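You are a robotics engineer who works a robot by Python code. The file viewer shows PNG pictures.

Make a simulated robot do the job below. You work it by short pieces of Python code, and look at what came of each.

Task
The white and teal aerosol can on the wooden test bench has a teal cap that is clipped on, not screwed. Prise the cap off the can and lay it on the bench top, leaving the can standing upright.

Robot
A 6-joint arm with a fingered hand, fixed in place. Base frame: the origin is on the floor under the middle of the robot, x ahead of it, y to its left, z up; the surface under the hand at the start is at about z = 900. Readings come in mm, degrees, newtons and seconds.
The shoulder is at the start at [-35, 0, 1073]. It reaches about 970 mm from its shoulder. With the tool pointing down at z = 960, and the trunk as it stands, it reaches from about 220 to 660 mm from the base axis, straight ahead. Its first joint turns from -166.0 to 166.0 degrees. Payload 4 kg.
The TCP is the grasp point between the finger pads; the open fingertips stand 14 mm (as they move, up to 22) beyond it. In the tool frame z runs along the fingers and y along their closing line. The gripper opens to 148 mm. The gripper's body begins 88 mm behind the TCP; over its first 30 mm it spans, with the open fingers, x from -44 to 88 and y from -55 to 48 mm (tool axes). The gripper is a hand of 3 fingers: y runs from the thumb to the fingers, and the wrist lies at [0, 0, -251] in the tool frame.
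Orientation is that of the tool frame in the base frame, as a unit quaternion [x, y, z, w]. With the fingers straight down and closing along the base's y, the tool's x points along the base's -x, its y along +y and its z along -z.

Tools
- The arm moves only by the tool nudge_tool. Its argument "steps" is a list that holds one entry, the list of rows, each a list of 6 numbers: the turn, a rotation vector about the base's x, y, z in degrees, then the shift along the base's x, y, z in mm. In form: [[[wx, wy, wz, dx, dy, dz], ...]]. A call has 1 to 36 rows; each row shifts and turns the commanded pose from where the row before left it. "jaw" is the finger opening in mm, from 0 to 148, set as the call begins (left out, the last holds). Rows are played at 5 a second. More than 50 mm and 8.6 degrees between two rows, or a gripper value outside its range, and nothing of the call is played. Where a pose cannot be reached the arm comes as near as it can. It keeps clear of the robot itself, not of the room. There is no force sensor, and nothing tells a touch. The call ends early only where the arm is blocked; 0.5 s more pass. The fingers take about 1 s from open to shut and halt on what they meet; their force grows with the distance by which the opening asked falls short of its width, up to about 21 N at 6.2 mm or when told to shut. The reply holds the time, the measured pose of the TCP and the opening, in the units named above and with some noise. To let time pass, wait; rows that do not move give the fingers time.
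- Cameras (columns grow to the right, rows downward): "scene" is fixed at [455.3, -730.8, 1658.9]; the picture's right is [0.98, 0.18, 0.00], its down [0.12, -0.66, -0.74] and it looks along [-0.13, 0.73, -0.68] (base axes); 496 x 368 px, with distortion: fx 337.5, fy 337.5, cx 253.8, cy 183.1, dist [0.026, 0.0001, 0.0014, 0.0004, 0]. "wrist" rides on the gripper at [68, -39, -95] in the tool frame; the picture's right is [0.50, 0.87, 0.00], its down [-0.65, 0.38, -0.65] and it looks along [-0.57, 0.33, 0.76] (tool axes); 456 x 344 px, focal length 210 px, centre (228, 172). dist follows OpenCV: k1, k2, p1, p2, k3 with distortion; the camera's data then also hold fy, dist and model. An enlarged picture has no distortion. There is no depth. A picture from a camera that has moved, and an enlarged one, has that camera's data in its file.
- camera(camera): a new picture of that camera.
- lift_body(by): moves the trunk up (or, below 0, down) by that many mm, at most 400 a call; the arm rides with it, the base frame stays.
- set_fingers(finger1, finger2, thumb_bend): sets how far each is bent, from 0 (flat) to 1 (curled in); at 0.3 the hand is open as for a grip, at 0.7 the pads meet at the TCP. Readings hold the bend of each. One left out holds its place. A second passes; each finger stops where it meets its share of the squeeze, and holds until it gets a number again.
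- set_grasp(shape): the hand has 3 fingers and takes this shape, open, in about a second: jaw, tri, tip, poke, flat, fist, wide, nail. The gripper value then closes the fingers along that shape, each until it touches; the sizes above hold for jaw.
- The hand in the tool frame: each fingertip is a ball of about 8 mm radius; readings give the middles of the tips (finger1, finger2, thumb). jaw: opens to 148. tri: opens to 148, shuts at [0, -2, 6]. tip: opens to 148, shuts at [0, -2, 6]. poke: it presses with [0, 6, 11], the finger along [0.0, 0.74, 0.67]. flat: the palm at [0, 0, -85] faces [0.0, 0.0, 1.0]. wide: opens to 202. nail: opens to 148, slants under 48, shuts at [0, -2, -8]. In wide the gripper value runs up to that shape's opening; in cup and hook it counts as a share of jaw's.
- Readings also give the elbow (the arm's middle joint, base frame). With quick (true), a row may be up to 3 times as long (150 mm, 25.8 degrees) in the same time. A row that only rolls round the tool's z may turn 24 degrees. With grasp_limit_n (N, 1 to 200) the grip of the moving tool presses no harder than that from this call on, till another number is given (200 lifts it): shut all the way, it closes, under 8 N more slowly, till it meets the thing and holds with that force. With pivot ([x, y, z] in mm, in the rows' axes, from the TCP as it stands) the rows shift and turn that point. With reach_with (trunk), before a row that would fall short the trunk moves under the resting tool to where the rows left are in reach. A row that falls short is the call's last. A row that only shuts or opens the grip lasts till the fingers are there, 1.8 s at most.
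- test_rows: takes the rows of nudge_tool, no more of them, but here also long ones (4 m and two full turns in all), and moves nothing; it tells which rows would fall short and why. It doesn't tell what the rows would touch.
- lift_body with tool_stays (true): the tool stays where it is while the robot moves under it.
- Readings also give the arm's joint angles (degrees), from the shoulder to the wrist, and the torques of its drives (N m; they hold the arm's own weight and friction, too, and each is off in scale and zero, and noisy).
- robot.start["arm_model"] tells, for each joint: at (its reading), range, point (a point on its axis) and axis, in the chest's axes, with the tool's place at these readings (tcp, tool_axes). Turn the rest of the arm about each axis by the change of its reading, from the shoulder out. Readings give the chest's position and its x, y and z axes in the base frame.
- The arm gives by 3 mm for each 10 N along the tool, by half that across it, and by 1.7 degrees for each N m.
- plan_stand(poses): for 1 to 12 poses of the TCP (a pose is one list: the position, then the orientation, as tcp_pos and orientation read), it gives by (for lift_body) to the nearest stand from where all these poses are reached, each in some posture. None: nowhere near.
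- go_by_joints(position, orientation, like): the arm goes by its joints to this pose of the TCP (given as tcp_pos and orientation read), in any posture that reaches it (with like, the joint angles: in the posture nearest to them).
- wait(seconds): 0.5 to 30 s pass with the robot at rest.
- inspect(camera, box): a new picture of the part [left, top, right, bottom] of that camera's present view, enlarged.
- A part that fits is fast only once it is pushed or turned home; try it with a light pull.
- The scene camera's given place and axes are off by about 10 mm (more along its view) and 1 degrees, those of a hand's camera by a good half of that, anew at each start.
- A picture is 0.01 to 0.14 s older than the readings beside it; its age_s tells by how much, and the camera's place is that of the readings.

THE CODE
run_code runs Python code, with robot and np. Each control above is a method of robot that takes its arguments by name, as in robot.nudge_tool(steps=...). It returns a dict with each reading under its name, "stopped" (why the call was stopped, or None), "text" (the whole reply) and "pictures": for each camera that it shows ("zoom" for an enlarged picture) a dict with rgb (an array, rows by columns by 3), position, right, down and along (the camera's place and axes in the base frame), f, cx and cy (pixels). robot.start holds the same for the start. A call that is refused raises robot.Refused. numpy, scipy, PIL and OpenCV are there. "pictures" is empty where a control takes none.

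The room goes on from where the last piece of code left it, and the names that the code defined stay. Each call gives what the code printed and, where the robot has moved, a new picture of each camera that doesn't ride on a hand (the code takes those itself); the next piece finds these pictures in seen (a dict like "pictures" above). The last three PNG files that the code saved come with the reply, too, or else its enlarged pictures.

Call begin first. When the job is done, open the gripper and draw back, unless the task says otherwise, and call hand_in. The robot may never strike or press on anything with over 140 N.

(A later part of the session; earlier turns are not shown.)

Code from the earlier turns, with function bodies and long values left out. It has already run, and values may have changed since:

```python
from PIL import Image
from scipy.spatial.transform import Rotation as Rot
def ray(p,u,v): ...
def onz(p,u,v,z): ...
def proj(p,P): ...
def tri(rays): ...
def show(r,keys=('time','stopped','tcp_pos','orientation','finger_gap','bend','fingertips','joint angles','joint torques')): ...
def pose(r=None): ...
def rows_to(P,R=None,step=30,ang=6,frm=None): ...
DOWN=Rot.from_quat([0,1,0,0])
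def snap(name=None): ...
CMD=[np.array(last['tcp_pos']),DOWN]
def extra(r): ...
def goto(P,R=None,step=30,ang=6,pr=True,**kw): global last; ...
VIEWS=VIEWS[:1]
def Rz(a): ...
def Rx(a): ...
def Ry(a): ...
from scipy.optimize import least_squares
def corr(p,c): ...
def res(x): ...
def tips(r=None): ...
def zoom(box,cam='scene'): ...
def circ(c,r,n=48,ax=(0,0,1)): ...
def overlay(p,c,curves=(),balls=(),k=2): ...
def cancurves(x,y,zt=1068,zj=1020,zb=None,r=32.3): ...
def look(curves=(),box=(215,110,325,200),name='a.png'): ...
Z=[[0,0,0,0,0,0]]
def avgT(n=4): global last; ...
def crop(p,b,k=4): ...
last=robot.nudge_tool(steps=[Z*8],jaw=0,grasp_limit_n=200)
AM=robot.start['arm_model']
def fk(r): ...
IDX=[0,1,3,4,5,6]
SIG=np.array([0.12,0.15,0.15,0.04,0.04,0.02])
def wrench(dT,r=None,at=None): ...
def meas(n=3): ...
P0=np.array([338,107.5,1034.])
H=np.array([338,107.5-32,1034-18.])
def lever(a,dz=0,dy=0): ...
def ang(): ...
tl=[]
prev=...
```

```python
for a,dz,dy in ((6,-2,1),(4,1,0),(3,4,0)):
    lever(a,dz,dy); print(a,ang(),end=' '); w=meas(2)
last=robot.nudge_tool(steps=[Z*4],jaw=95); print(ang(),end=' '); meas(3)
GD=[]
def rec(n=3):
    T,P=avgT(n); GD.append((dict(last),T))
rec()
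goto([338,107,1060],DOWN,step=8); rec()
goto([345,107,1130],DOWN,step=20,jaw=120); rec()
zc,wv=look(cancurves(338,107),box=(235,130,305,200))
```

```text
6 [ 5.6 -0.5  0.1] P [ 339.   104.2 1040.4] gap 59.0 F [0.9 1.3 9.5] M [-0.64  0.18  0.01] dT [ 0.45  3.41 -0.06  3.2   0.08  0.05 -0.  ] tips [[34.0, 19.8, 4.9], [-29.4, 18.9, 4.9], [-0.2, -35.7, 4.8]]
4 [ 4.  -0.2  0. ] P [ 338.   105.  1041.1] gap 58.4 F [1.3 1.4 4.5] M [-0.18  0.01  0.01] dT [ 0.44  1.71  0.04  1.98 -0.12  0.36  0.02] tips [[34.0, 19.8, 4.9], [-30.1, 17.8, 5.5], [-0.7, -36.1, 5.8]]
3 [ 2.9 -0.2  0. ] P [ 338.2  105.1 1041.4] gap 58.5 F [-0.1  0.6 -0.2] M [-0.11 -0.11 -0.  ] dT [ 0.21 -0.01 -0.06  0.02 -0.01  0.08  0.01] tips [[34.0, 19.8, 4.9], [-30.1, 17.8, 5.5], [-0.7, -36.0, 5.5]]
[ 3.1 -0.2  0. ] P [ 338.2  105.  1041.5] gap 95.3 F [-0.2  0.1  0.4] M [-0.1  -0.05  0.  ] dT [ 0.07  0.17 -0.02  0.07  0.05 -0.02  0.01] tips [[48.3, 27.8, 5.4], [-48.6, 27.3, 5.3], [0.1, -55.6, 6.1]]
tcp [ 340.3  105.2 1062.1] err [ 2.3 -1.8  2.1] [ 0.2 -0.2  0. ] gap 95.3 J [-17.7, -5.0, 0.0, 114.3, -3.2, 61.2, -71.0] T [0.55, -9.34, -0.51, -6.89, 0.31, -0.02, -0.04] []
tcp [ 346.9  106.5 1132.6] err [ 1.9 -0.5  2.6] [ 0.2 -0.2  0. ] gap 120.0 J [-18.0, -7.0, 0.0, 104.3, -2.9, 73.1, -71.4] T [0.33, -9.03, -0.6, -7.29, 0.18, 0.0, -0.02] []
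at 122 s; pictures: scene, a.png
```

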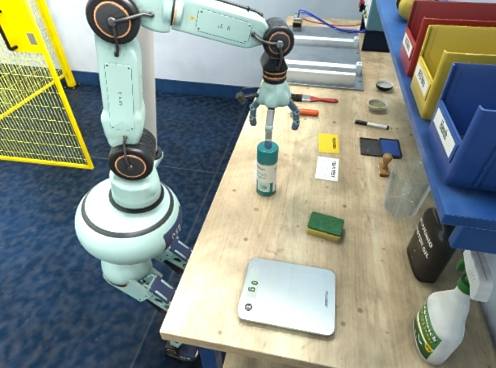

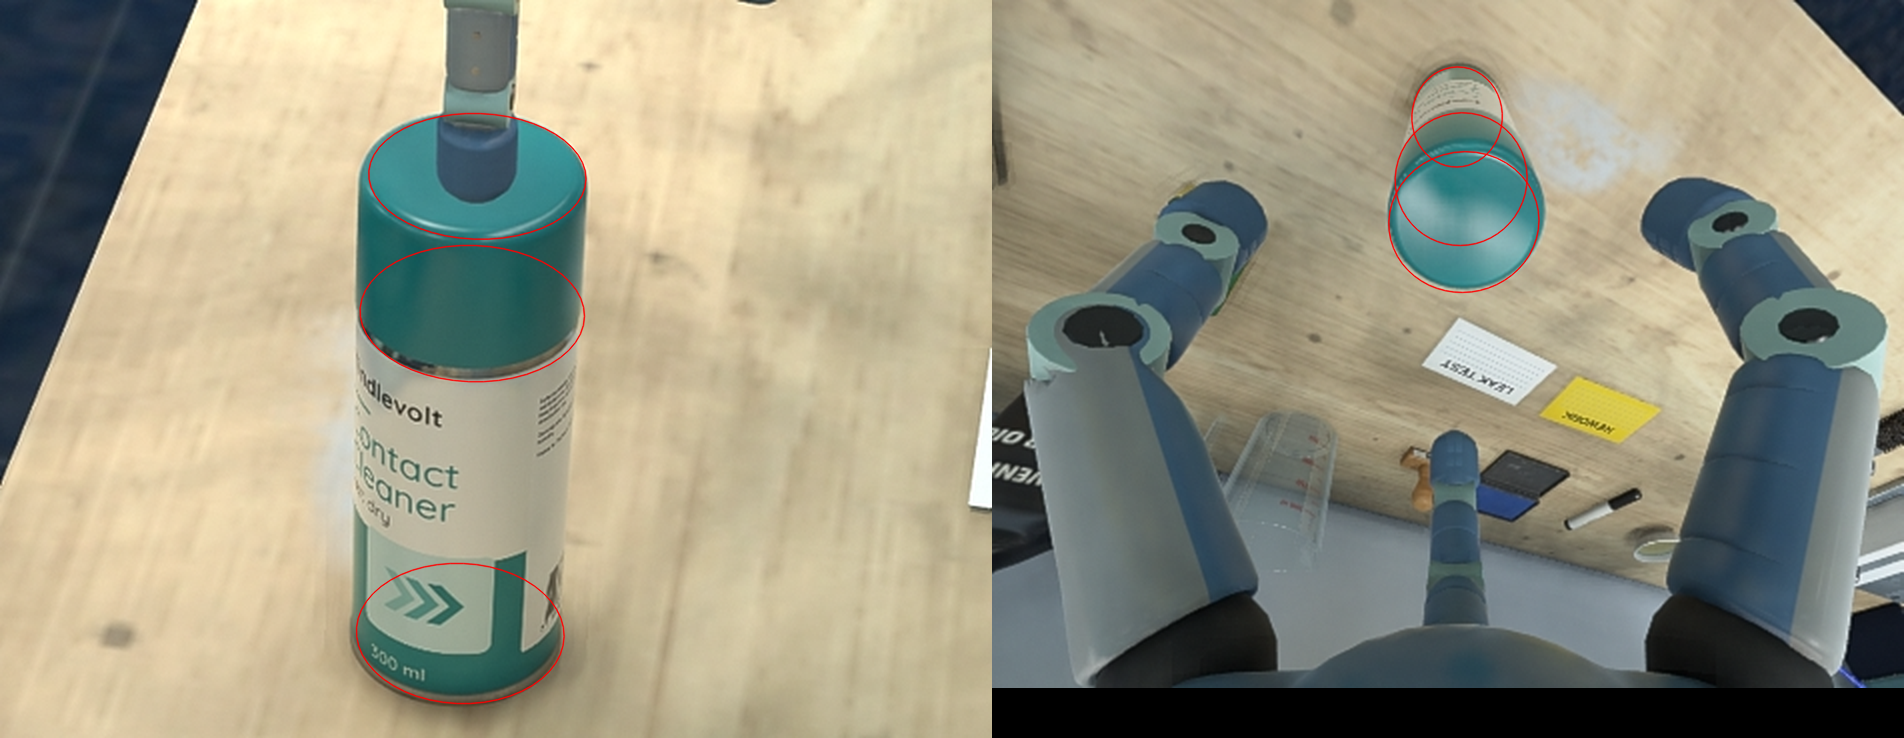

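```python
goto([400,107,1170],DOWN,pr=False); rec(2)
poses=[([400,107,1170],Rx(20)*DOWN),([400,107,1170],Rx(40)*DOWN),([400,107,1170],Rx(-20)*DOWN),([400,107,1170],Rx(-40)*DOWN),
       ([420,107,1170],Ry(-20)*DOWN),([450,107,1170],Ry(-40)*DOWN),([400,107,1160],Ry(15)*DOWN),([420,60,1160],Rx(20)*Rz(60)*DOWN),([420,150,1160],Rx(-20)*Rz(-60)*DOWN),([440,107,1160],DOWN)]
for P,R in poses:
    try:
        goto(P,R,pr=False); rec(3); print(last['tcp_pos'],last['joint angles'],GD[-1][1])
    except RuntimeError as e: print('fail',P,extra(last))
```

```text
[400.7, 105.8, 1171.3] [-3.0, -1.7, 0.0, 93.7, 20.1, 78.0, -91.2] [  0.79 -11.07  -0.62  -7.61   0.58   0.06  -0.02]
[401.8, 105.2, 1171.5] [8.4, -0.1, 0.0, 98.9, 41.6, 81.4, -108.6] [  1.05 -11.58  -0.6   -7.42   0.88   0.27  -0.01]
[400.5, 105.5, 1171.7] [-27.1, 5.5, 0.0, 85.2, -21.9, 90.2, -61.1] [  0.17 -12.96  -0.64  -7.45  -0.07   0.27  -0.03]
[400.9, 105.3, 1171.1] [-35.0, 12.1, 0.0, 83.9, -37.5, 100.2, -52.8] [ -0.2  -14.39  -0.52  -7.24  -0.28   0.49  -0.04]
[419.8, 104.9, 1171.0] [-19.0, -9.2, 0.0, 103.0, -11.1, 58.2, -67.7] [ 0.54 -8.95 -0.6  -8.04  0.08 -0.28 -0.02]
[452.3, 105.8, 1171.3] [-21.2, -14.1, 0.0, 115.6, -29.1, 34.4, -51.0] [ 0.57 -7.63 -0.6  -8.15 -0.   -0.49 -0.04]
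[401.0, 105.2, 1161.0] [-13.4, 10.3, 0.0, 78.1, 1.3, 96.4, -76.3] [  0.39 -14.5   -0.65  -7.4    0.29   0.33  -0.02]
[420.5, 58.8, 1161.8] [4.0, 1.7, 0.0, 90.7, 21.1, 80.1, -158.1] [  0.93 -12.31  -0.56  -7.68   0.56   0.07  -0.02]
[420.8, 149.9, 1160.8] [-30.8, 11.6, 0.0, 78.6, -22.0, 91.9, 2.2] [ -0.2  -14.62  -0.63  -7.42  -0.04   0.28  -0.05]
[440.6, 105.2, 1161.6] [-14.3, 6.5, 0.0, 82.2, -2.2, 81.8, -75.4] [  0.39 -13.54  -0.56  -7.65   0.22   0.07  -0.01]
at 160 s; pictures: scene
```

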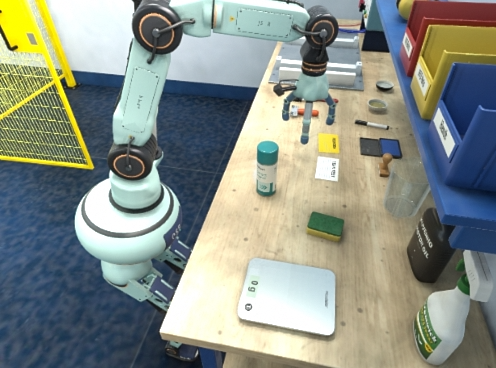

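```python
GD.append(({**VIEWS[0]['r'], 'joint angles':[-17.6,-3.7,0.0,116.1,-3.2,58.3,-70.8]},np.array([0.49,-9.91,-0.63,-7.06,0.24,0.06,-0.01])))
for V in VIEWS[2:]: GD.append((V['r'],np.array(V['r']['joint torques'])))
def gfeat(r):
    pts,axs,tcp,Ts=fk(r)
    ta=Ts[6]@np.array(AM['tool_axes']).T
    ms=[(0,pts[1]),(1,pts[3]),(3,pts[5]),(6,tcp)]
    g=np.array([0,0,9.81]); F=np.zeros((7,len(ms)+3))
    for j in IDX:
        for i,(k,p) in enumerate(ms):
            if k>=j: F[j,i]=np.cross((p-pts[j])/1000,g)@axs[j]
        F[j,-3]=np.cross(ta[:,0]*0.1,g)@axs[j]; F[j,-2]=np.cross(ta[:,1]*0.1,g)@axs[j]
        if j<=3: F[j,-1]=np.cross((pts[4]-pts[3])/1000-0*pts[3],g)@axs[j]
    return F
FE=[gfeat(r) for r,T in GD]
def gres(x):
    out=[]
    for F,(r,T) in zip(FE,GD):
        out+=list((((F@x[:7])*(1+x[7:14])+x[14:21]-T)[IDX])/SIG)
    return np.r_[out,x[7:14]/0.05,x[:7]/5,x[14:21]/1.0]
gs=least_squares(gres,np.zeros(21)); GX=gs.x
print(GX[:7],GX[7:14],GX[14:], np.sqrt(np.mean(gs.fun**2)))
def gravT(r): return (gfeat(r)@GX[:7])*(1+GX[7:14])+GX[14:21]
def wr(T,r=None,at=None):
    r=r or last
    return wrench((np.array(T)-gravT(r))/(1+GX[7:14]),r,at)
for r,T in GD[:14]: print(wr(T,r))
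def meas(n=3,pr=True):
    T,P=avgT(n); w=wr(T)
    if pr: print('P',P,'F',np.round(w[:3],1),'M',np.round(w[3:],2),'bend',last['bend'],'gap',last['finger_gap'])
    return w
```

```text
[ 0.    3.39  1.19  0.44  0.03 -0.04  1.45] [ 0.   -0.   -0.    0.01 -0.01  0.01 -0.  ] [ 0.86  0.31  0.   -0.43  0.24  0.03 -0.02] 0.6680777610048633
[-0.08  0.3  -0.08 -0.1  -0.04 -0.01]
[-0.1   0.11 -0.08 -0.06 -0.04 -0.01]
[-0.01  0.    0.02 -0.01  0.   -0.02]
[ 0.51  0.34  0.24 -0.1   0.15 -0.02]
[-0.3   0.17  0.22 -0.06 -0.06 -0.03]
[ 0.33  0.17  0.08 -0.06  0.07  0.05]
[ 0.01  0.18 -0.03 -0.05 -0.02  0.  ]
[-0.28 -0.02 -0.09 -0.03 -0.07  0.05]
[-0.32 -0.16 -0.13  0.06 -0.08  0.03]
[ 0.14  0.07 -0.07 -0.04 -0.   -0.03]
[-0.16 -0.01 -0.05 -0.01 -0.03 -0.01]
[-0.04  0.02 -0.05  0.01 -0.02 -0.  ]
[ 0.05 -0.02 -0.03  0.01 -0.01 -0.02]
[-0.33 -0.15 -0.02  0.04 -0.08  0.01]
at 160 s; pictures: none, as the robot has not moved
```

```python
C=np.array([337.5,106.5]); AZ=-5
def frame(az):
    e=np.array([np.cos(np.radians(az)),np.sin(np.radians(az)),0]); return e,np.cross([0,0,1],e)
E,AX=frame(AZ)
def Rt(phi,az=None):
    az=AZ if az is None else az
    return Rot.from_rotvec(frame(az)[1]*phi,degrees=True)*Rz(az+90)*DOWN
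goto([360,107,1130],Rt(0),ang=8)
rows=rows_to([*C,1049],Rt(0))+rows_to([*C,1049],Rt(32),frm=[np.array([*C,1049.]),Rt(0)])
print(robot.test_rows(steps=[rows])['text'])
goto([*C,1110],Rt(0),jaw=100)
goto([*C,1048],Rt(0),step=12); meas(2)
zc,wv=look(cancurves(*C),box=(220,115,330,200))
```

```text
tcp [ 362.1  105.7 1132.1] err [ 2.1 -1.3  2.1] [ 0.3 -0.2  0.2] gap 120.0 J [-17.3, -4.7, 0.0, 101.8, -2.7, 73.5, -157.4] T [0.45, -9.98, -0.61, -7.91, 0.24, 0.12, 0.01] []
every row is in reach
fingertips at the last pose, as now bent (base frame): [[302.0, 50.0, 1063.0], [312.0, 167.0, 1063.0], [393.0, 101.0, 1009.0]]
tcp [ 339.3  107.3 1110. ] err [1.8 0.8 0. ] [ 0.3 -0.2  0.1] gap 105.6 J [-18.3, -7.3, 0.0, 108.4, -2.9, 69.4, -156.0] T [0.83, -8.74, -0.54, -7.7, 0.33, 0.1, -0.07] []
tcp [ 339.4  104.7 1048.7] err [ 1.9 -1.8  0.7] [ 0.4 -0.1  0.1] gap 98.6 J [-17.4, -4.1, 0.0, 115.6, -3.0, 59.2, -156.3] T [0.07, -10.03, -0.64, -7.53, 0.17, 0.09, 0.01] []
P [ 339.5  104.9 1049.1] F [ 0.4  0.2 -0. ] M [-0.04  0.08 -0.  ] bend [0.43, 0.43, 0.44] gap 98.6
at 166 s; pictures: scene, a.png
```

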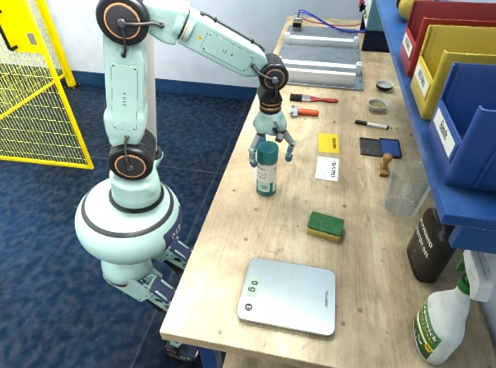

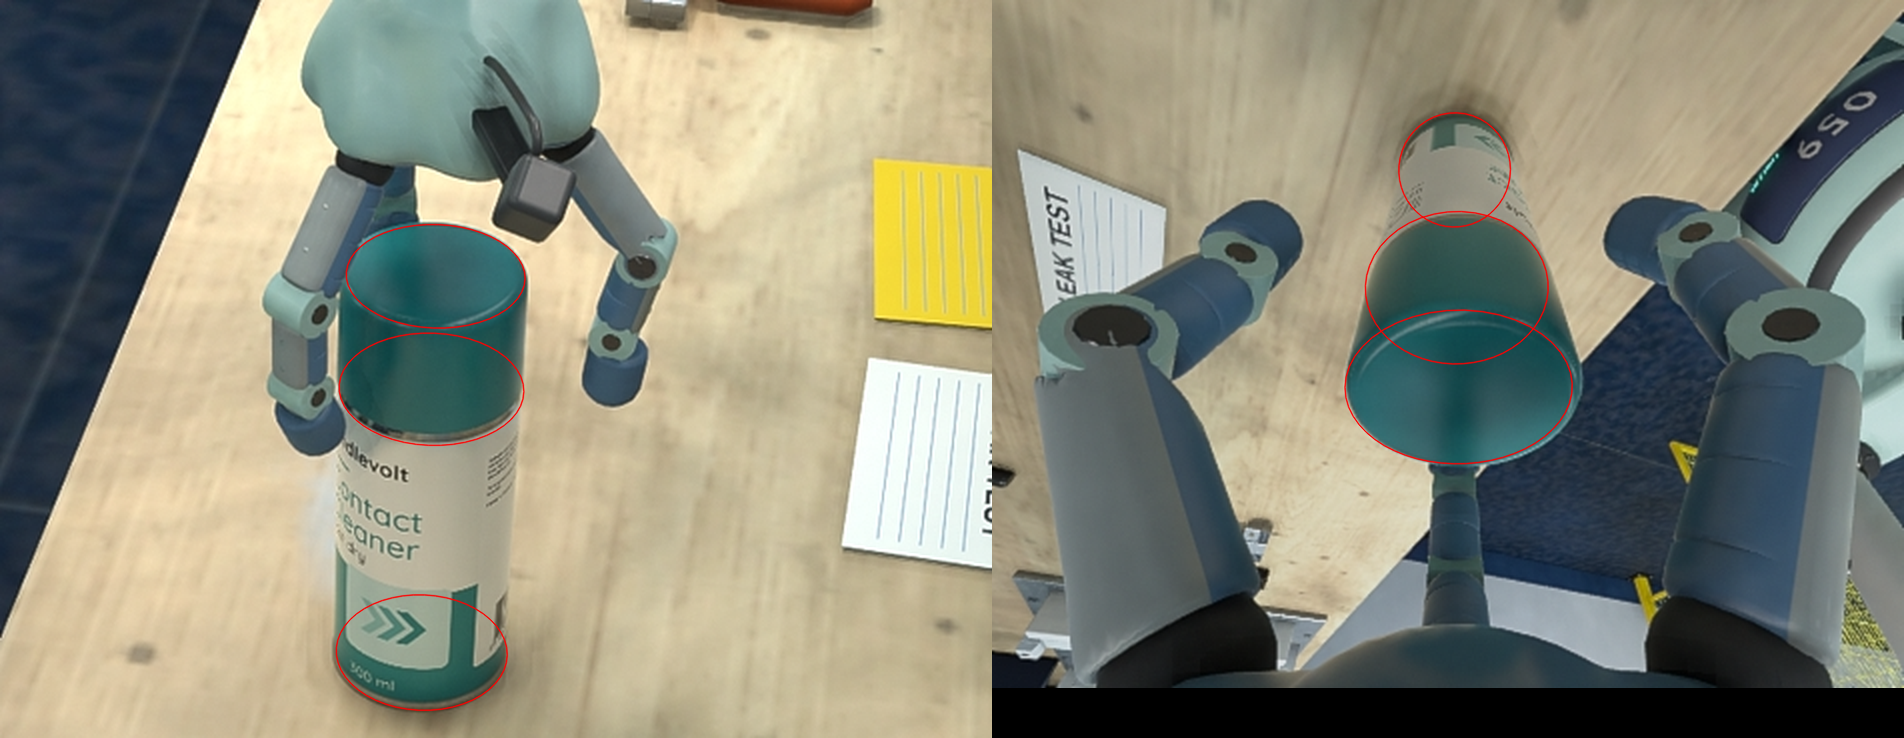

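```python
CMD[0]=CMD[0]+[1.4,-1.2,1.2]; CMD[1]=Rot.from_rotvec([0.2,-0.15,0],degrees=True)*CMD[1]
goto([*C,1049],Rt(0))
def footF(T,B,r=None):
    r=r or last
    pts,axs,tcp,_=fk(r); B=np.array(B)+(tcp-np.array(r['tcp_pos']))
    J=np.array([np.cross(axs[i],(B-pts[i])/1000) for i in IDX])
    d=-((np.array(T)-gravT(r))/(1+GX[7:14]))[IDX]
    S=np.array([0.25,0.3,0.25,0.06,0.06,0.03])
    F,rs,*_=np.linalg.lstsq(J/S[:,None],d/S,rcond=None)
    return F,np.sqrt(rs[0]/3)
def status(n=2,tag=''):
    T,P=avgT(n); w=wr(T); e,ax=frame(AZ)
    F,rs=footF(T,np.r_[C,897]+31*e)
    phi=(pose()[1]*Rt(0).inv()).as_rotvec(degrees=True)@ax
    tp=tips(); rel=tp-np.r_[C,0]
    print(f"{tag} phi {phi:.1f} f {F@e:.1f} side {F@ax:.1f} N {F[2]:.1f} (rs {rs:.1f}) | Fe {w[:3]@e:.1f} Fz {w[2]:.1f} M {w[3:]@ax:.2f} | tips e {np.round(rel@e,1)} z {np.round(tp[:,2],1)} bend {last['bend']} gap {last['finger_gap']}")
    return dict(f=F@e,N=F[2],phi=phi,tips=tp,w=w)
last=robot.nudge_tool(steps=[Z*8],jaw=0,grasp_limit_n=200); st=status()
def at_thumb(phi,zt,eo=0,rt=None,n_off=0):
    # pose that puts the thumb tip at the cap wall at height zt
    R=Rt(phi); e,ax=frame(AZ)
    tt=np.array([0,-(rt or 37.2),5.7])
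    return np.r_[C,zt]+(37.2+eo)*e-R.apply(tt),R
tl=[]
for phi,zt in ((0,1038),(2,1037),(4,1036),(6,1035),(8,1034),(10,1033.5)):
    goto(*at_thumb(phi,zt),step=2,ang=0.7,pr=False); st=status(tag=str(phi))
zc,wv=look(cancurves(*C),box=(220,115,330,200))
```

```text
tcp [ 338.2  107.9 1048.4] err [ 0.7  1.4 -0.6] [-0.2  0.2  0.1] gap 98.6 J [-18.1, -4.2, 0.0, 115.5, -3.6, 59.7, -155.4] T [0.86, -10.17, -0.72, -6.79, 0.31, -0.06, -0.06] []
 phi 0.2 f 0.1 side -0.4 N -1.1 (rs 0.3) | Fe -0.2 Fz -1.1 M -0.06 | tips e [-19.3 -19.8  36.3] z [1042.5 1042.1 1042.2] bend [0.54, 0.54, 0.54] gap 59.4
0 phi 0.0 f -1.2 side -0.4 N 9.5 (rs 0.8) | Fe 0.1 Fz 9.7 M 0.22 | tips e [-18.5 -19.2  36.8] z [1041.7 1041.1 1042. ] bend [0.54, 0.54, 0.54] gap 59.9
2 phi 1.5 f -0.0 side 0.2 N 9.5 (rs 0.8) | Fe 0.9 Fz 9.7 M -0.05 | tips e [-19.4 -18.8  37.2] z [1042.7 1041.4 1040.9] bend [0.54, 0.54, 0.54] gap 60.2
4 phi 3.3 f 0.5 side -0.3 N 9.2 (rs 0.3) | Fe 0.8 Fz 9.2 M -0.26 | tips e [-18.7 -18.9  36.9] z [1043.3 1044.1 1040.9] bend [0.54, 0.54, 0.54] gap 60.2
6 phi 4.7 f 2.1 side -0.6 N 6.3 (rs 0.5) | Fe 2.4 Fz 6.3 M -0.44 | tips e [-18.4 -18.9  37.2] z [1044.1 1044.  1040.2] bend [0.54, 0.54, 0.54] gap 60.3
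8 phi 6.8 f 2.6 side -0.7 N 7.0 (rs 0.5) | Fe 2.5 Fz 7.0 M -0.61 | tips e [-19.4 -18.7  38. ] z [1043.4 1043.6 1038.7] bend [0.54, 0.54, 0.53] gap 61.0
10 phi 8.9 f 3.1 side 0.2 N 5.3 (rs 0.6) | Fe 3.3 Fz 5.4 M -0.57 | tips e [-16.6 -17.3  38.8] z [1045.2 1045.6 1037.9] bend [0.54, 0.54, 0.53] gap 60.6
at 183 s; pictures: scene, a.png
```

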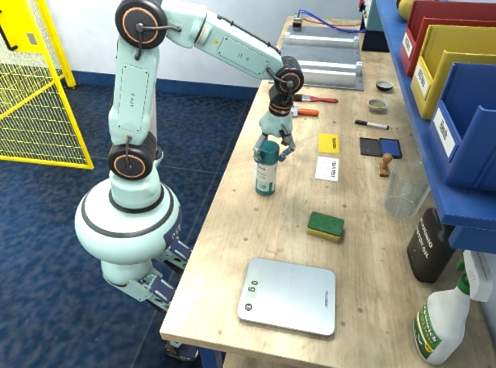

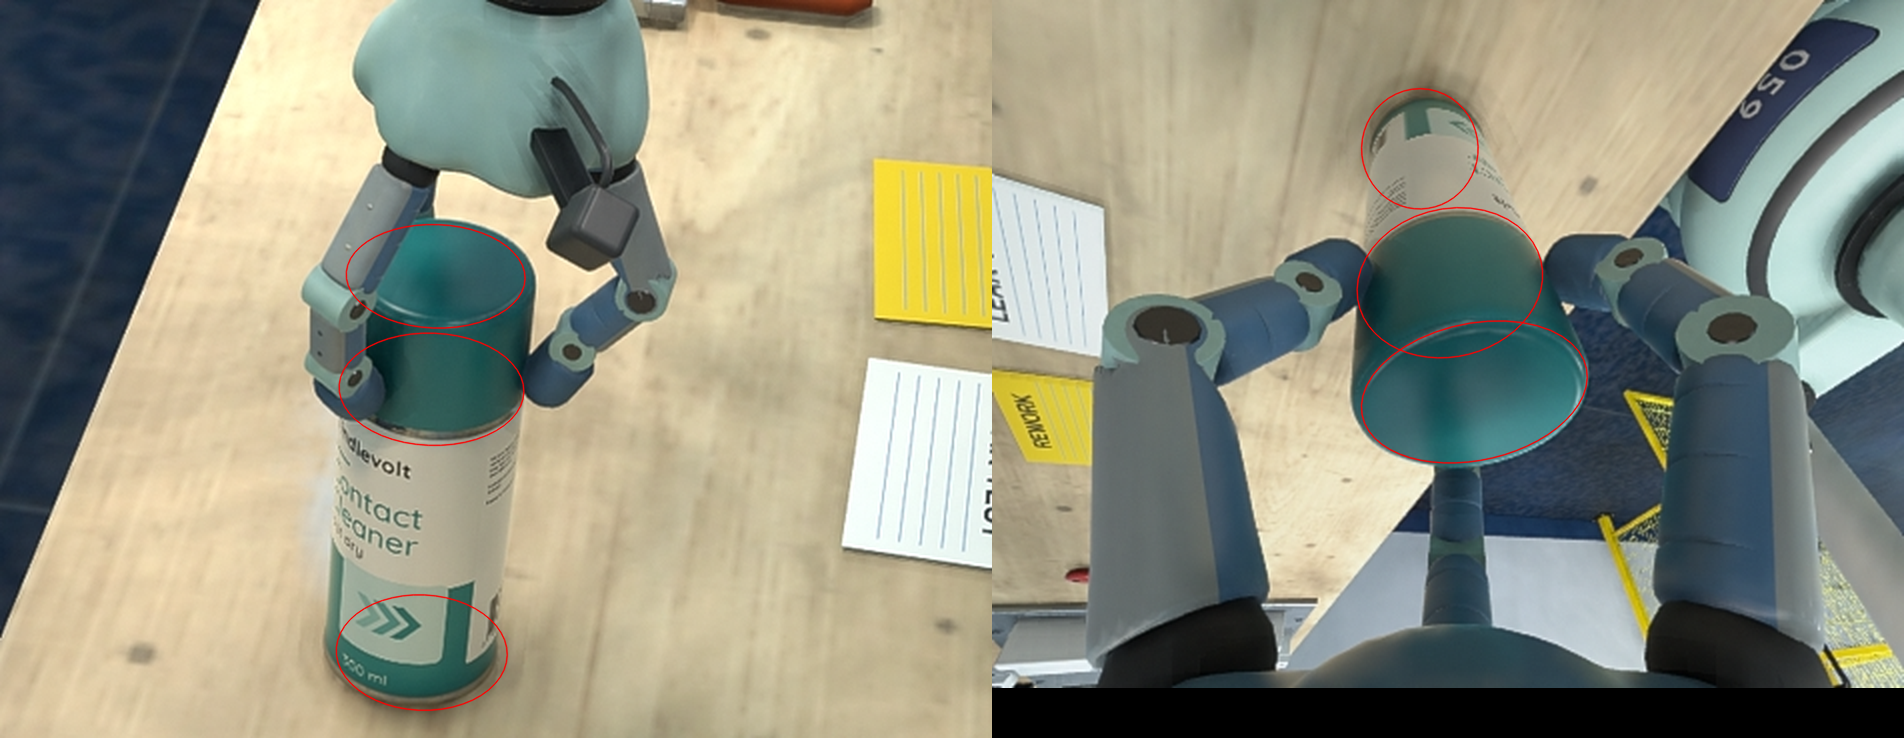

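```python
for phi,zt,eo in ((10,1031,-1),(10,1028,-2),(11.5,1026.5,-2.5),(13,1025,-3),(14.5,1024,-3)):
    goto(*at_thumb(phi,zt,eo),step=2,ang=0.7,pr=False); st=status(tag=str(phi))
    if st['tips'][2,2]<1031: break
zc,wv=look(cancurves(*C),box=(220,115,330,200))
```

```text
10 phi 8.9 f 1.7 side -0.2 N 10.6 (rs 0.6) | Fe 1.7 Fz 10.6 M -0.57 | tips e [-18.8 -19.   36.7] z [1043.9 1044.2 1036.6] bend [0.54, 0.54, 0.53] gap 60.6
10 phi 9.0 f 0.6 side -0.1 N 13.9 (rs 0.2) | Fe 1.0 Fz 13.9 M -0.42 | tips e [-21.9 -21.   35.4] z [1043.4 1043.7 1036.4] bend [0.54, 0.54, 0.54] gap 60.3
11.5 phi 10.2 f 0.9 side -0.2 N 14.1 (rs 0.6) | Fe 1.8 Fz 14.2 M -0.34 | tips e [-21.7 -21.1  34.1] z [1043.9 1045.4 1035. ] bend [0.54, 0.54, 0.54] gap 60.3
13 phi 11.6 f 1.5 side -0.2 N 13.9 (rs 0.6) | Fe 2.3 Fz 14.0 M -0.45 | tips e [-21.7 -20.9  33.9] z [1044.1 1045.6 1033.8] bend [0.54, 0.54, 0.54] gap 60.5
14.5 phi 13.3 f 2.0 side -0.4 N 13.9 (rs 0.7) | Fe 2.9 Fz 14.0 M -0.47 | tips e [-18.5 -18.   36.6] z [1044.2 1045.6 1032.2] bend [0.54, 0.54, 0.53] gap 60.9
at 192 s; pictures: scene, a.png
```

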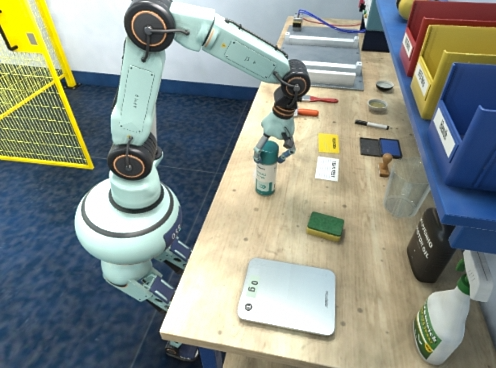

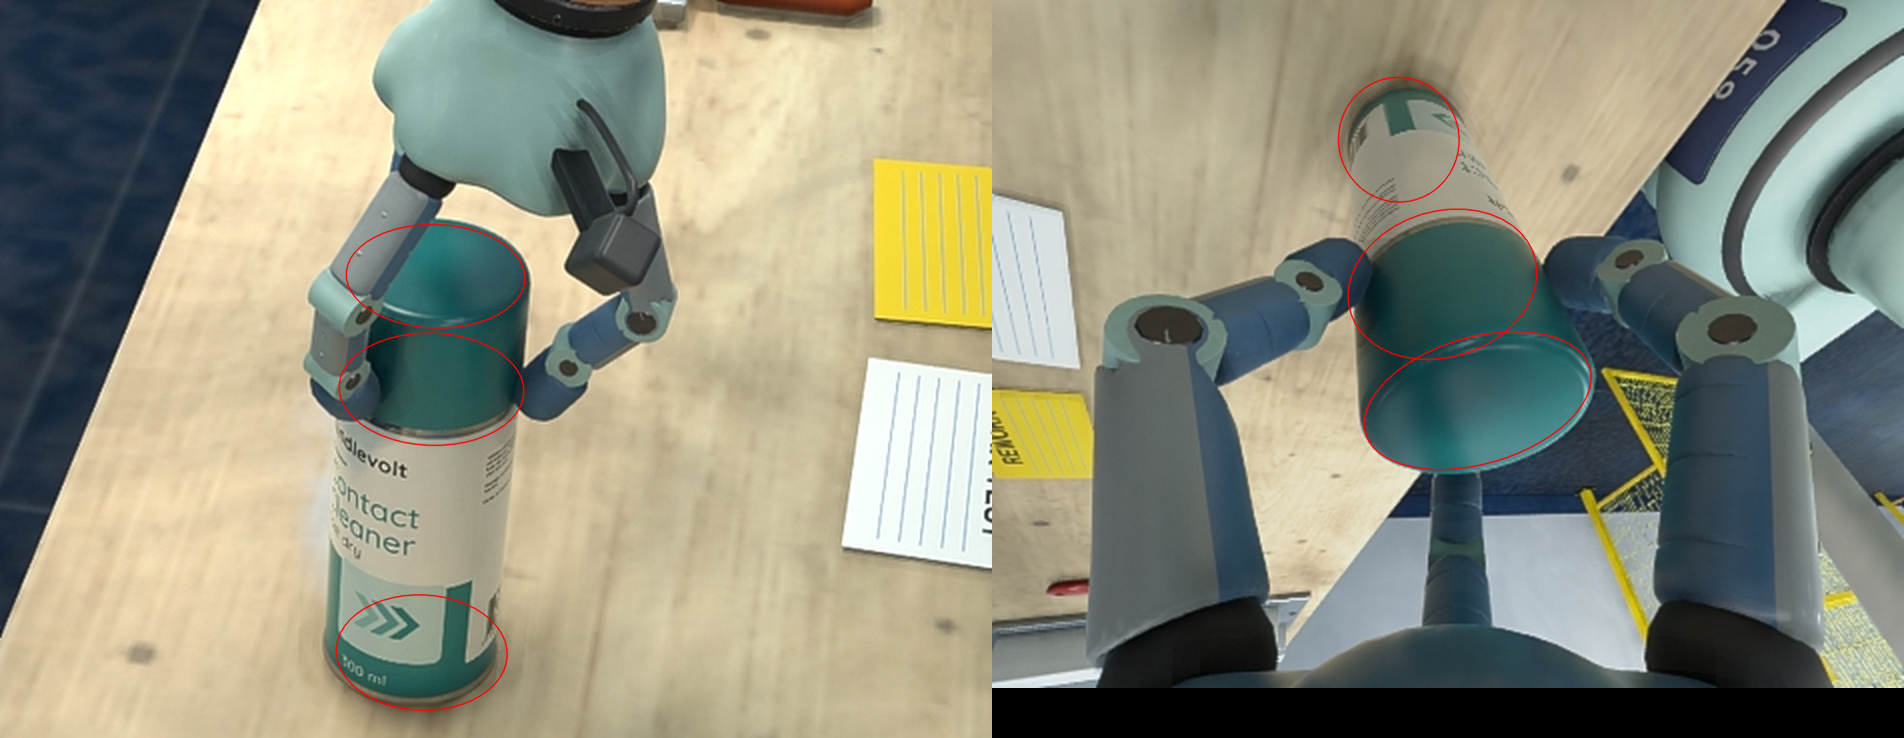

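```python
for phi,zt,eo in ((13,1027,-4),(12,1030,-5),(11.5,1033,-5)):
    goto(*at_thumb(phi,zt,eo),step=2,ang=0.7,pr=False); st=status(tag=str(phi))
last=robot.nudge_tool(steps=[Z*4],jaw=72); 
last=robot.nudge_tool(steps=[Z*4],jaw=100); status()
C=np.array([333.,108.])
zc,wv=look(cancurves(*C,zj=1024,zb=896),box=(220,115,330,200))
```

```text
13 phi 12.1 f 1.8 side 0.1 N 9.7 (rs 0.5) | Fe 1.5 Fz 9.7 M -0.65 | tips e [-20.9 -20.4  35. ] z [1042.9 1044.5 1031.7] bend [0.54, 0.54, 0.53] gap 60.9
12 phi 11.3 f 2.5 side 0.2 N 4.1 (rs 0.2) | Fe 2.3 Fz 4.1 M -0.56 | tips e [-21.1 -20.8  35.3] z [1043.3 1044.5 1032.9] bend [0.55, 0.54, 0.53] gap 60.8
11.5 phi 11.0 f 2.2 side -0.0 N 2.7 (rs 0.4) | Fe 2.0 Fz 2.7 M -0.46 | tips e [-21.  -21.4  34.7] z [1044.2 1044.1 1032.7] bend [0.55, 0.54, 0.53] gap 61.1
 phi 11.7 f 0.1 side -0.0 N 0.1 (rs 0.2) | Fe -0.0 Fz 0.1 M -0.03 | tips e [-33.2 -33.6  51.9] z [1045.6 1046.  1028. ] bend [0.43, 0.43, 0.44] gap 97.6
at 202 s; pictures: scene, a.png
```

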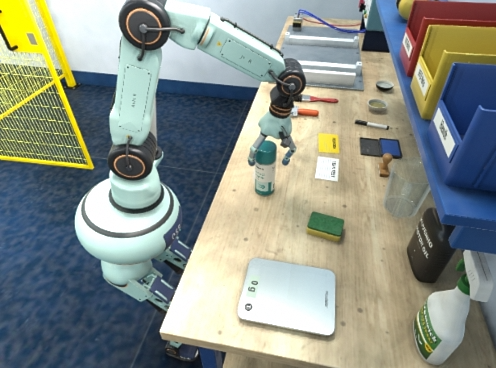

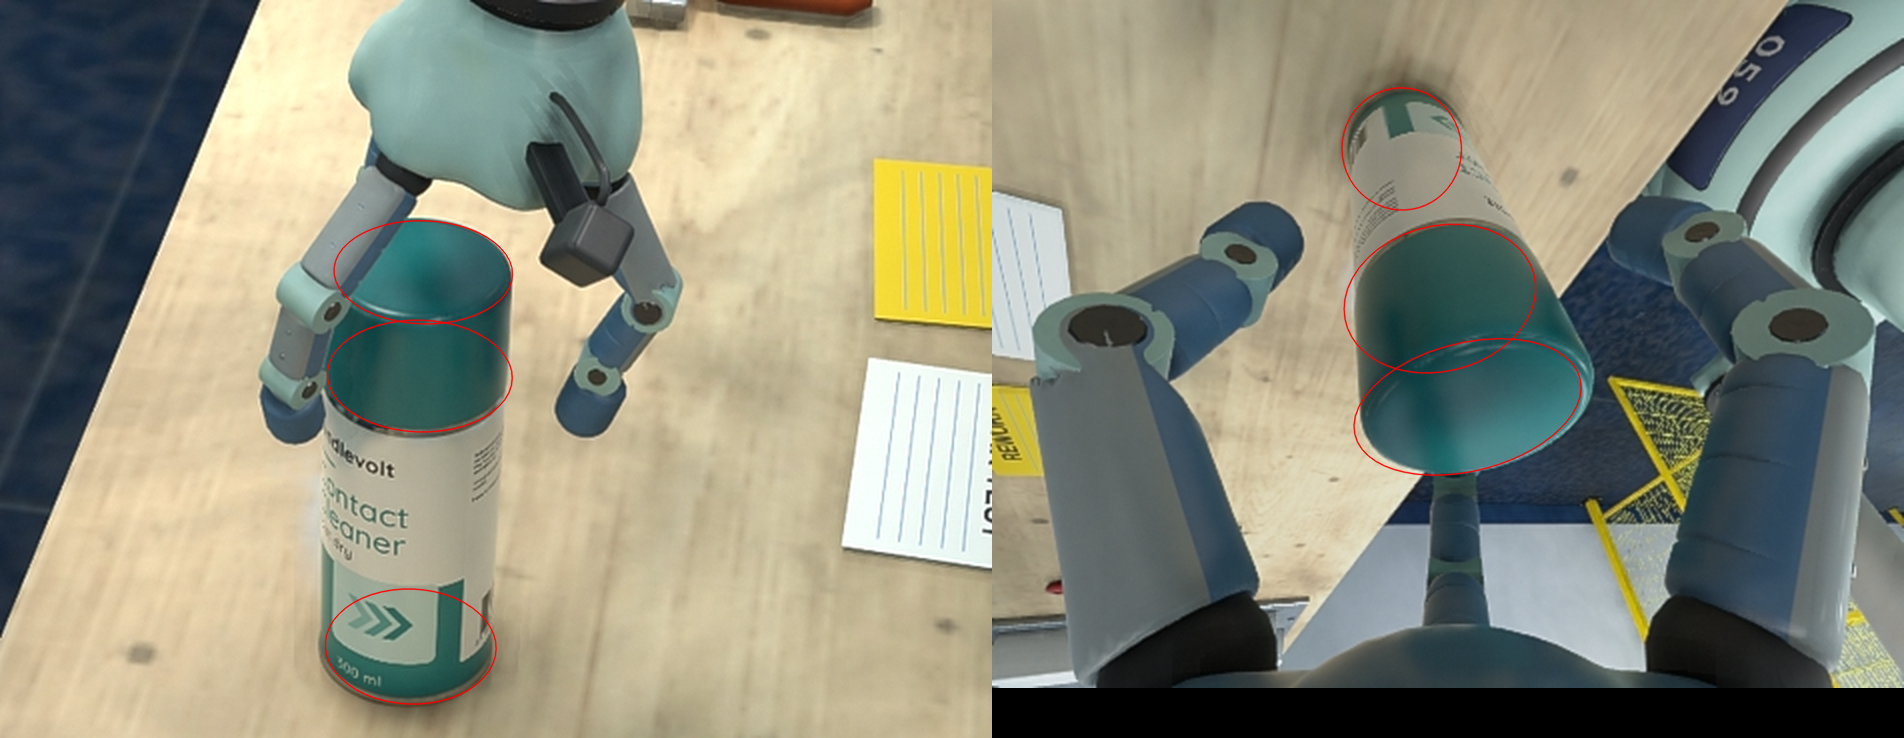

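```python
C=np.array([331.5,107.5])
goto(*at_thumb(24,1037,0,rt=39),step=4,ang=2)
last=robot.nudge_tool(steps=[Z*3],jaw=78); st=status(1)
last=robot.nudge_tool(steps=[Z*8],jaw=0); st=status()
def cc(): return cancurves(*C,zt=1069,zj=1025,zb=896)
BOX=(220,115,330,200)
zc,wv=look(cc(),box=BOX)
```

```text
tcp [ 334.3  108.8 1057.1] err [-1.1  1.6 -1. ] [-0.1  0.3  0.1] gap 97.6 J [-13.1, 9.7, 0.0, 98.8, 5.2, 85.3, -163.2] T [0.79, -13.81, -0.67, -7.07, 0.44, 0.55, -0.05] []
 phi 24.3 f 0.2 side -0.1 N 0.2 (rs 0.4) | Fe -0.1 Fz 0.2 M -0.08 | tips e [-20.8 -21.7  42.9] z [1060.8 1061.9 1032.1] bend [0.49, 0.49, 0.49] gap 78.1
 phi 24.3 f 0.6 side -0.1 N -2.5 (rs 0.6) | Fe -0.3 Fz -2.5 M -0.23 | tips e [-17.7 -18.   34.5] z [1059.3 1058.8 1035.1] bend [0.53, 0.53, 0.53] gap 62.3
at 209 s; pictures: scene, a.png
```

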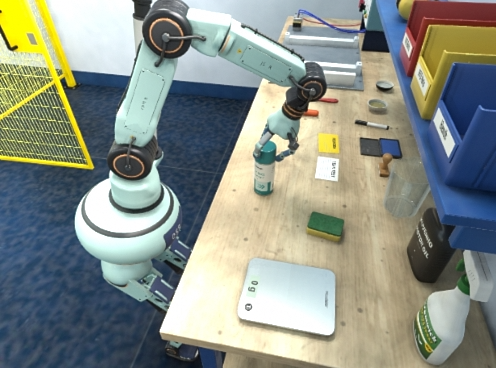

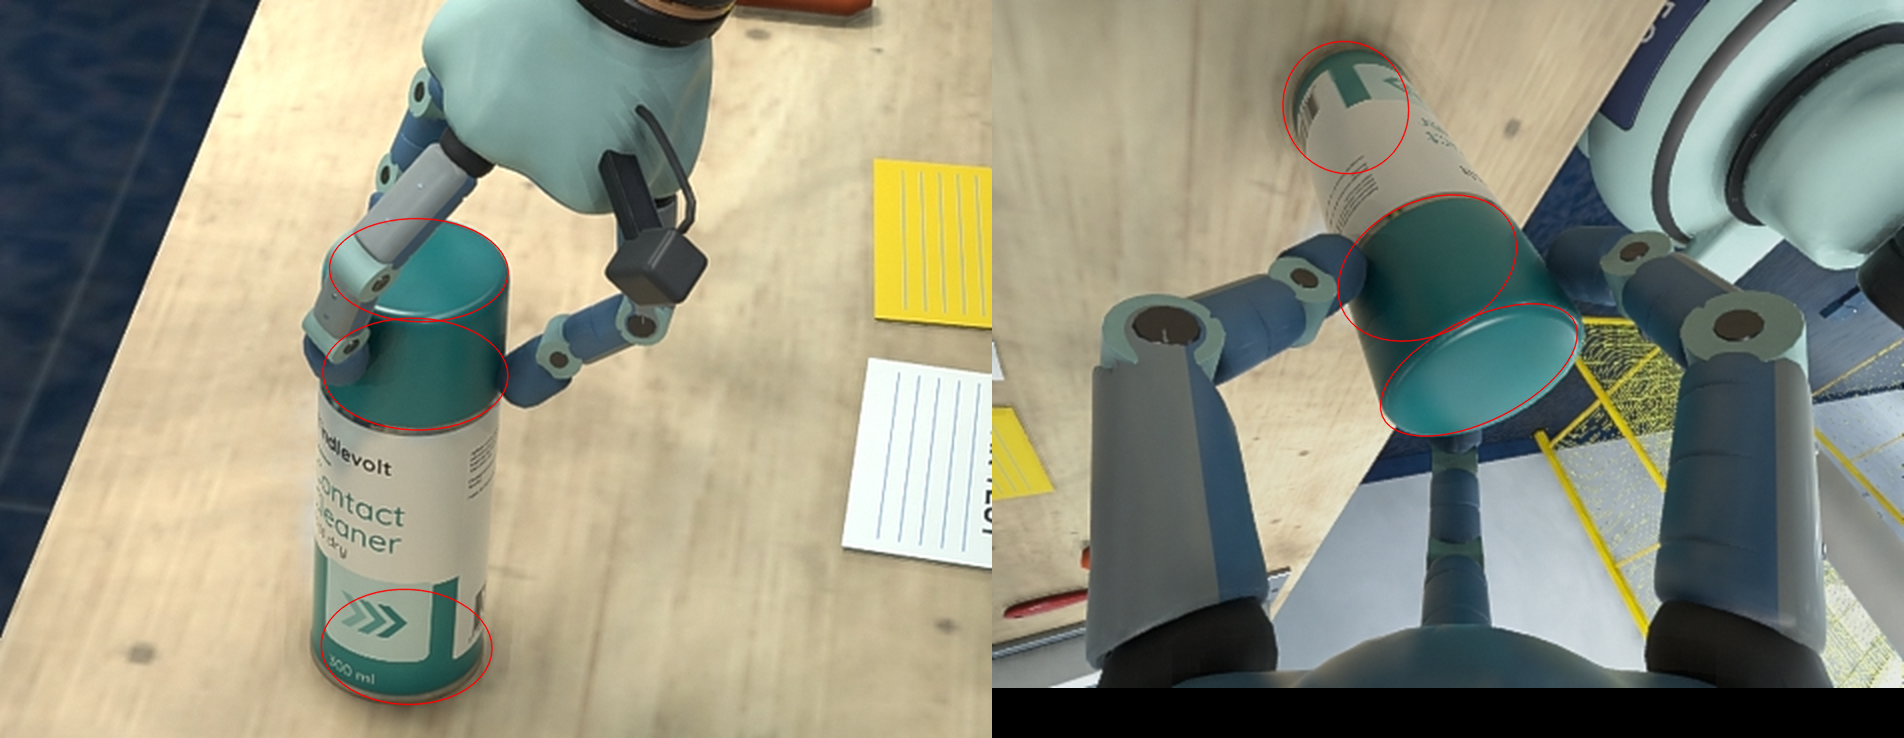

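```python
def inc(dphi=0,dz=0,de=0,piv=None,ds=0,**kw):
    e,ax=frame(AZ); R=Rot.from_rotvec(ax*dphi,degrees=True)
    p,q=pose(); piv=p if piv is None else piv
    d=R.apply(p-piv)-(p-piv)+dz*np.array([0,0,1])+de*e+ds*ax
    return goto(CMD[0]+d,R*CMD[1],step=1.5,ang=0.6,pr=False,**kw)
inc(dz=-4); st=status(); inc(dz=-3); st=status()
for i in range(6):
    piv=st['tips'][2]*0.7+0.15*(st['tips'][0]+st['tips'][1])
    fprev=st['f']
    inc(1.0,dz=float(np.clip((st['N']-11.5)/2.2,-2,1.5)),piv=piv); st=status()
    if st['tips'][2,2]<1030 or st['tips'][:2,2].max()>1064 or st['f']<fprev-2: break
zc,wv=look(cc(),box=BOX)
```

```text
phi 24.2 f -0.9 side 0.3 N 4.6 (rs 0.3) | Fe -0.5 Fz 4.7 M 0.12 | tips e [-17.6 -18.2  36.1] z [1058.7 1057.6 1035.7] bend [0.53, 0.53, 0.53] gap 62.4
 phi 24.2 f -1.4 side 0.0 N 8.8 (rs 0.5) | Fe -0.7 Fz 8.8 M 0.12 | tips e [-18.5 -18.7  34.4] z [1058.3 1057.7 1035.5] bend [0.53, 0.53, 0.53] gap 62.1
 phi 24.8 f -1.0 side 0.4 N 11.3 (rs 1.2) | Fe 0.8 Fz 11.4 M 0.23 | tips e [-19.  -19.2  33.7] z [1058.4 1057.7 1035.1] bend [0.53, 0.53, 0.53] gap 62.9
 phi 25.6 f -0.3 side 0.2 N 11.4 (rs 0.9) | Fe 0.9 Fz 11.5 M -0.00 | tips e [-17.9 -18.2  34.4] z [1057.4 1056.9 1033.4] bend [0.53, 0.53, 0.53] gap 63.1
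 phi 26.3 f 0.5 side -0.6 N 10.7 (rs 0.5) | Fe 1.5 Fz 10.8 M -0.15 | tips e [-17.3 -17.4  34.8] z [1059.3 1059.  1034.8] bend [0.53, 0.53, 0.53] gap 63.1
 phi 26.8 f 1.7 side 0.4 N 10.4 (rs 0.9) | Fe 2.8 Fz 10.5 M -0.29 | tips e [-16.2 -16.3  35.7] z [1058.7 1058.  1033.5] bend [0.53, 0.53, 0.53] gap 63.0
 phi 27.7 f 3.2 side -0.5 N 10.6 (rs 0.7) | Fe 4.6 Fz 10.7 M -0.46 | tips e [-15.4 -15.5  36.1] z [1060.3 1059.7 1034.4] bend [0.53, 0.53, 0.53] gap 63.2
 phi 28.3 f 3.2 side -0.3 N 12.9 (rs 0.3) | Fe 3.6 Fz 12.9 M -0.76 | tips e [-15.3 -16.4  36.1] z [1059.7 1059.5 1033.2] bend [0.53, 0.53, 0.53] gap 62.8
at 222 s; pictures: scene, a.png
```

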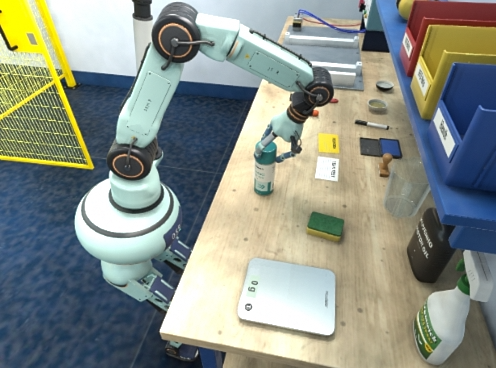

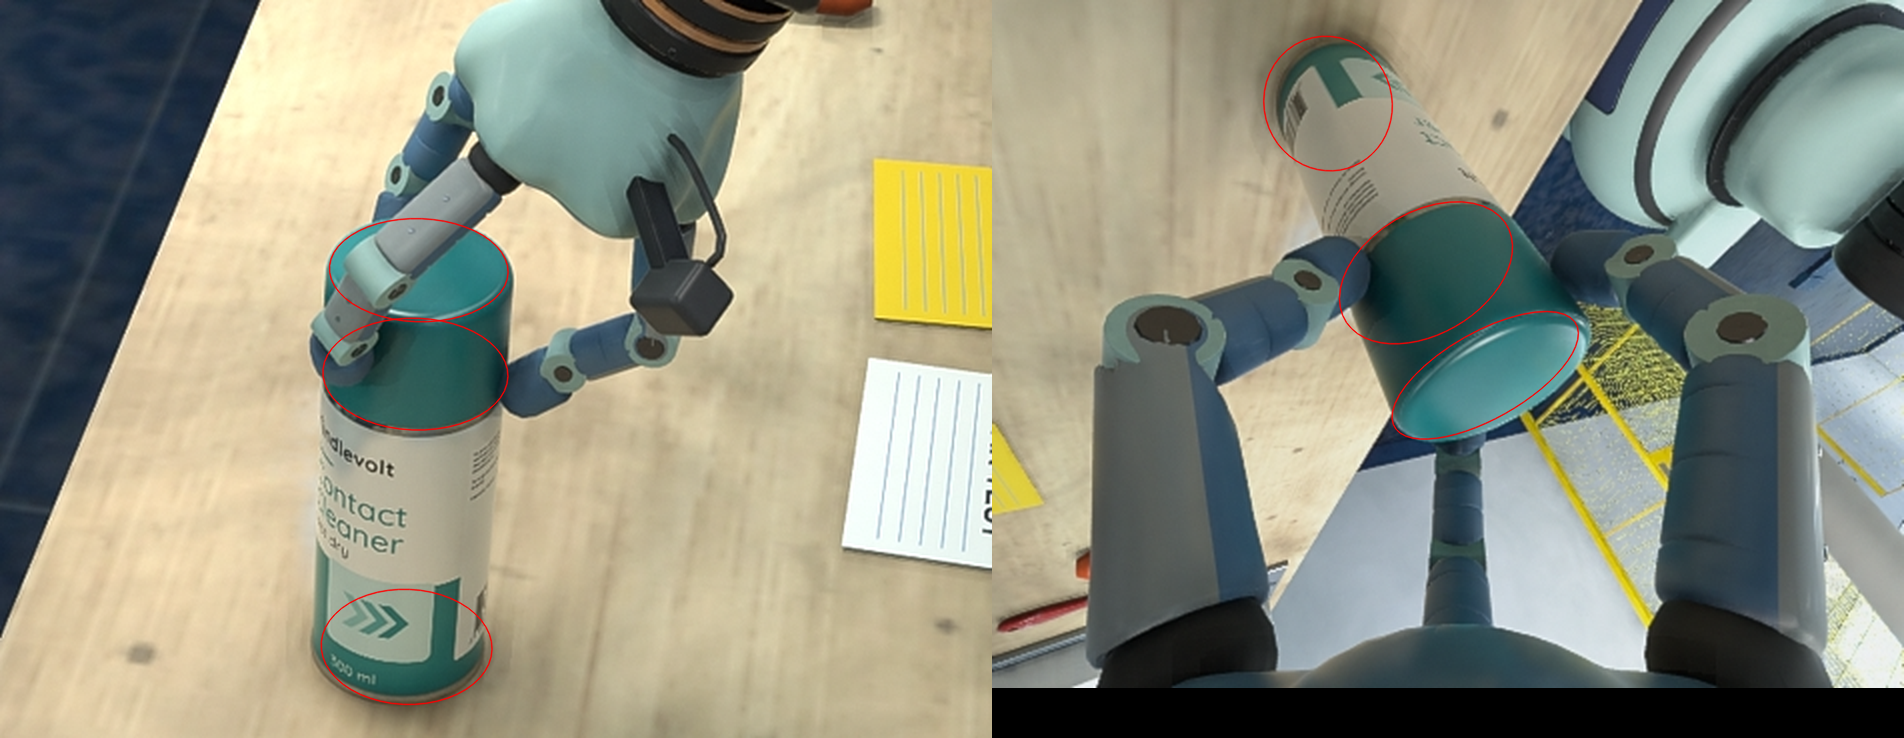

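```python
for i in range(6):
    piv=st['tips'][2]*0.7+0.15*(st['tips'][0]+st['tips'][1])
    fprev=st['f']
    inc(1.0,dz=float(np.clip((st['N']-13)/2.2,-2,1.5)),de=-0.7,piv=piv); st=status()
    if st['tips'][2,2]<1029.5 or st['tips'][:2,2].max()>1064.5 or st['f']<fprev-2: break
zc,wv=look(cc(),box=BOX)
```

```text
phi 29.1 f 4.0 side -0.2 N 12.6 (rs 0.7) | Fe 4.8 Fz 12.6 M -0.76 | tips e [-14.7 -16.2  36.1] z [1058.8 1058.6 1031.6] bend [0.53, 0.53, 0.53] gap 63.0
 phi 30.6 f 2.8 side -0.1 N 13.5 (rs 0.7) | Fe 3.9 Fz 13.6 M -0.54 | tips e [-15.7 -15.8  34.8] z [1060.7 1061.8 1032. ] bend [0.53, 0.53, 0.53] gap 62.8
 phi 31.2 f 3.4 side -0.5 N 12.8 (rs 0.5) | Fe 4.5 Fz 12.9 M -0.66 | tips e [-15.8 -15.6  34.4] z [1062.1 1062.7 1033.2] bend [0.53, 0.53, 0.53] gap 62.7
 phi 32.2 f 4.8 side -0.0 N 10.0 (rs 0.7) | Fe 6.1 Fz 10.1 M -0.76 | tips e [-15.8 -15.4  34.1] z [1062.5 1063.  1032.8] bend [0.53, 0.53, 0.53] gap 63.1
 phi 33.1 f 4.9 side -0.2 N 13.1 (rs 0.5) | Fe 5.7 Fz 13.1 M -0.93 | tips e [-16.1 -15.5  33.6] z [1064.1 1062.9 1031.9] bend [0.53, 0.53, 0.53] gap 63.1
 phi 34.3 f 4.4 side -0.4 N 12.5 (rs 0.3) | Fe 4.9 Fz 12.5 M -0.91 | tips e [-15.6 -15.3  33.3] z [1063.1 1062.2 1030. ] bend [0.53, 0.53, 0.53] gap 63.1
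at 233 s; pictures: scene, a.png
```

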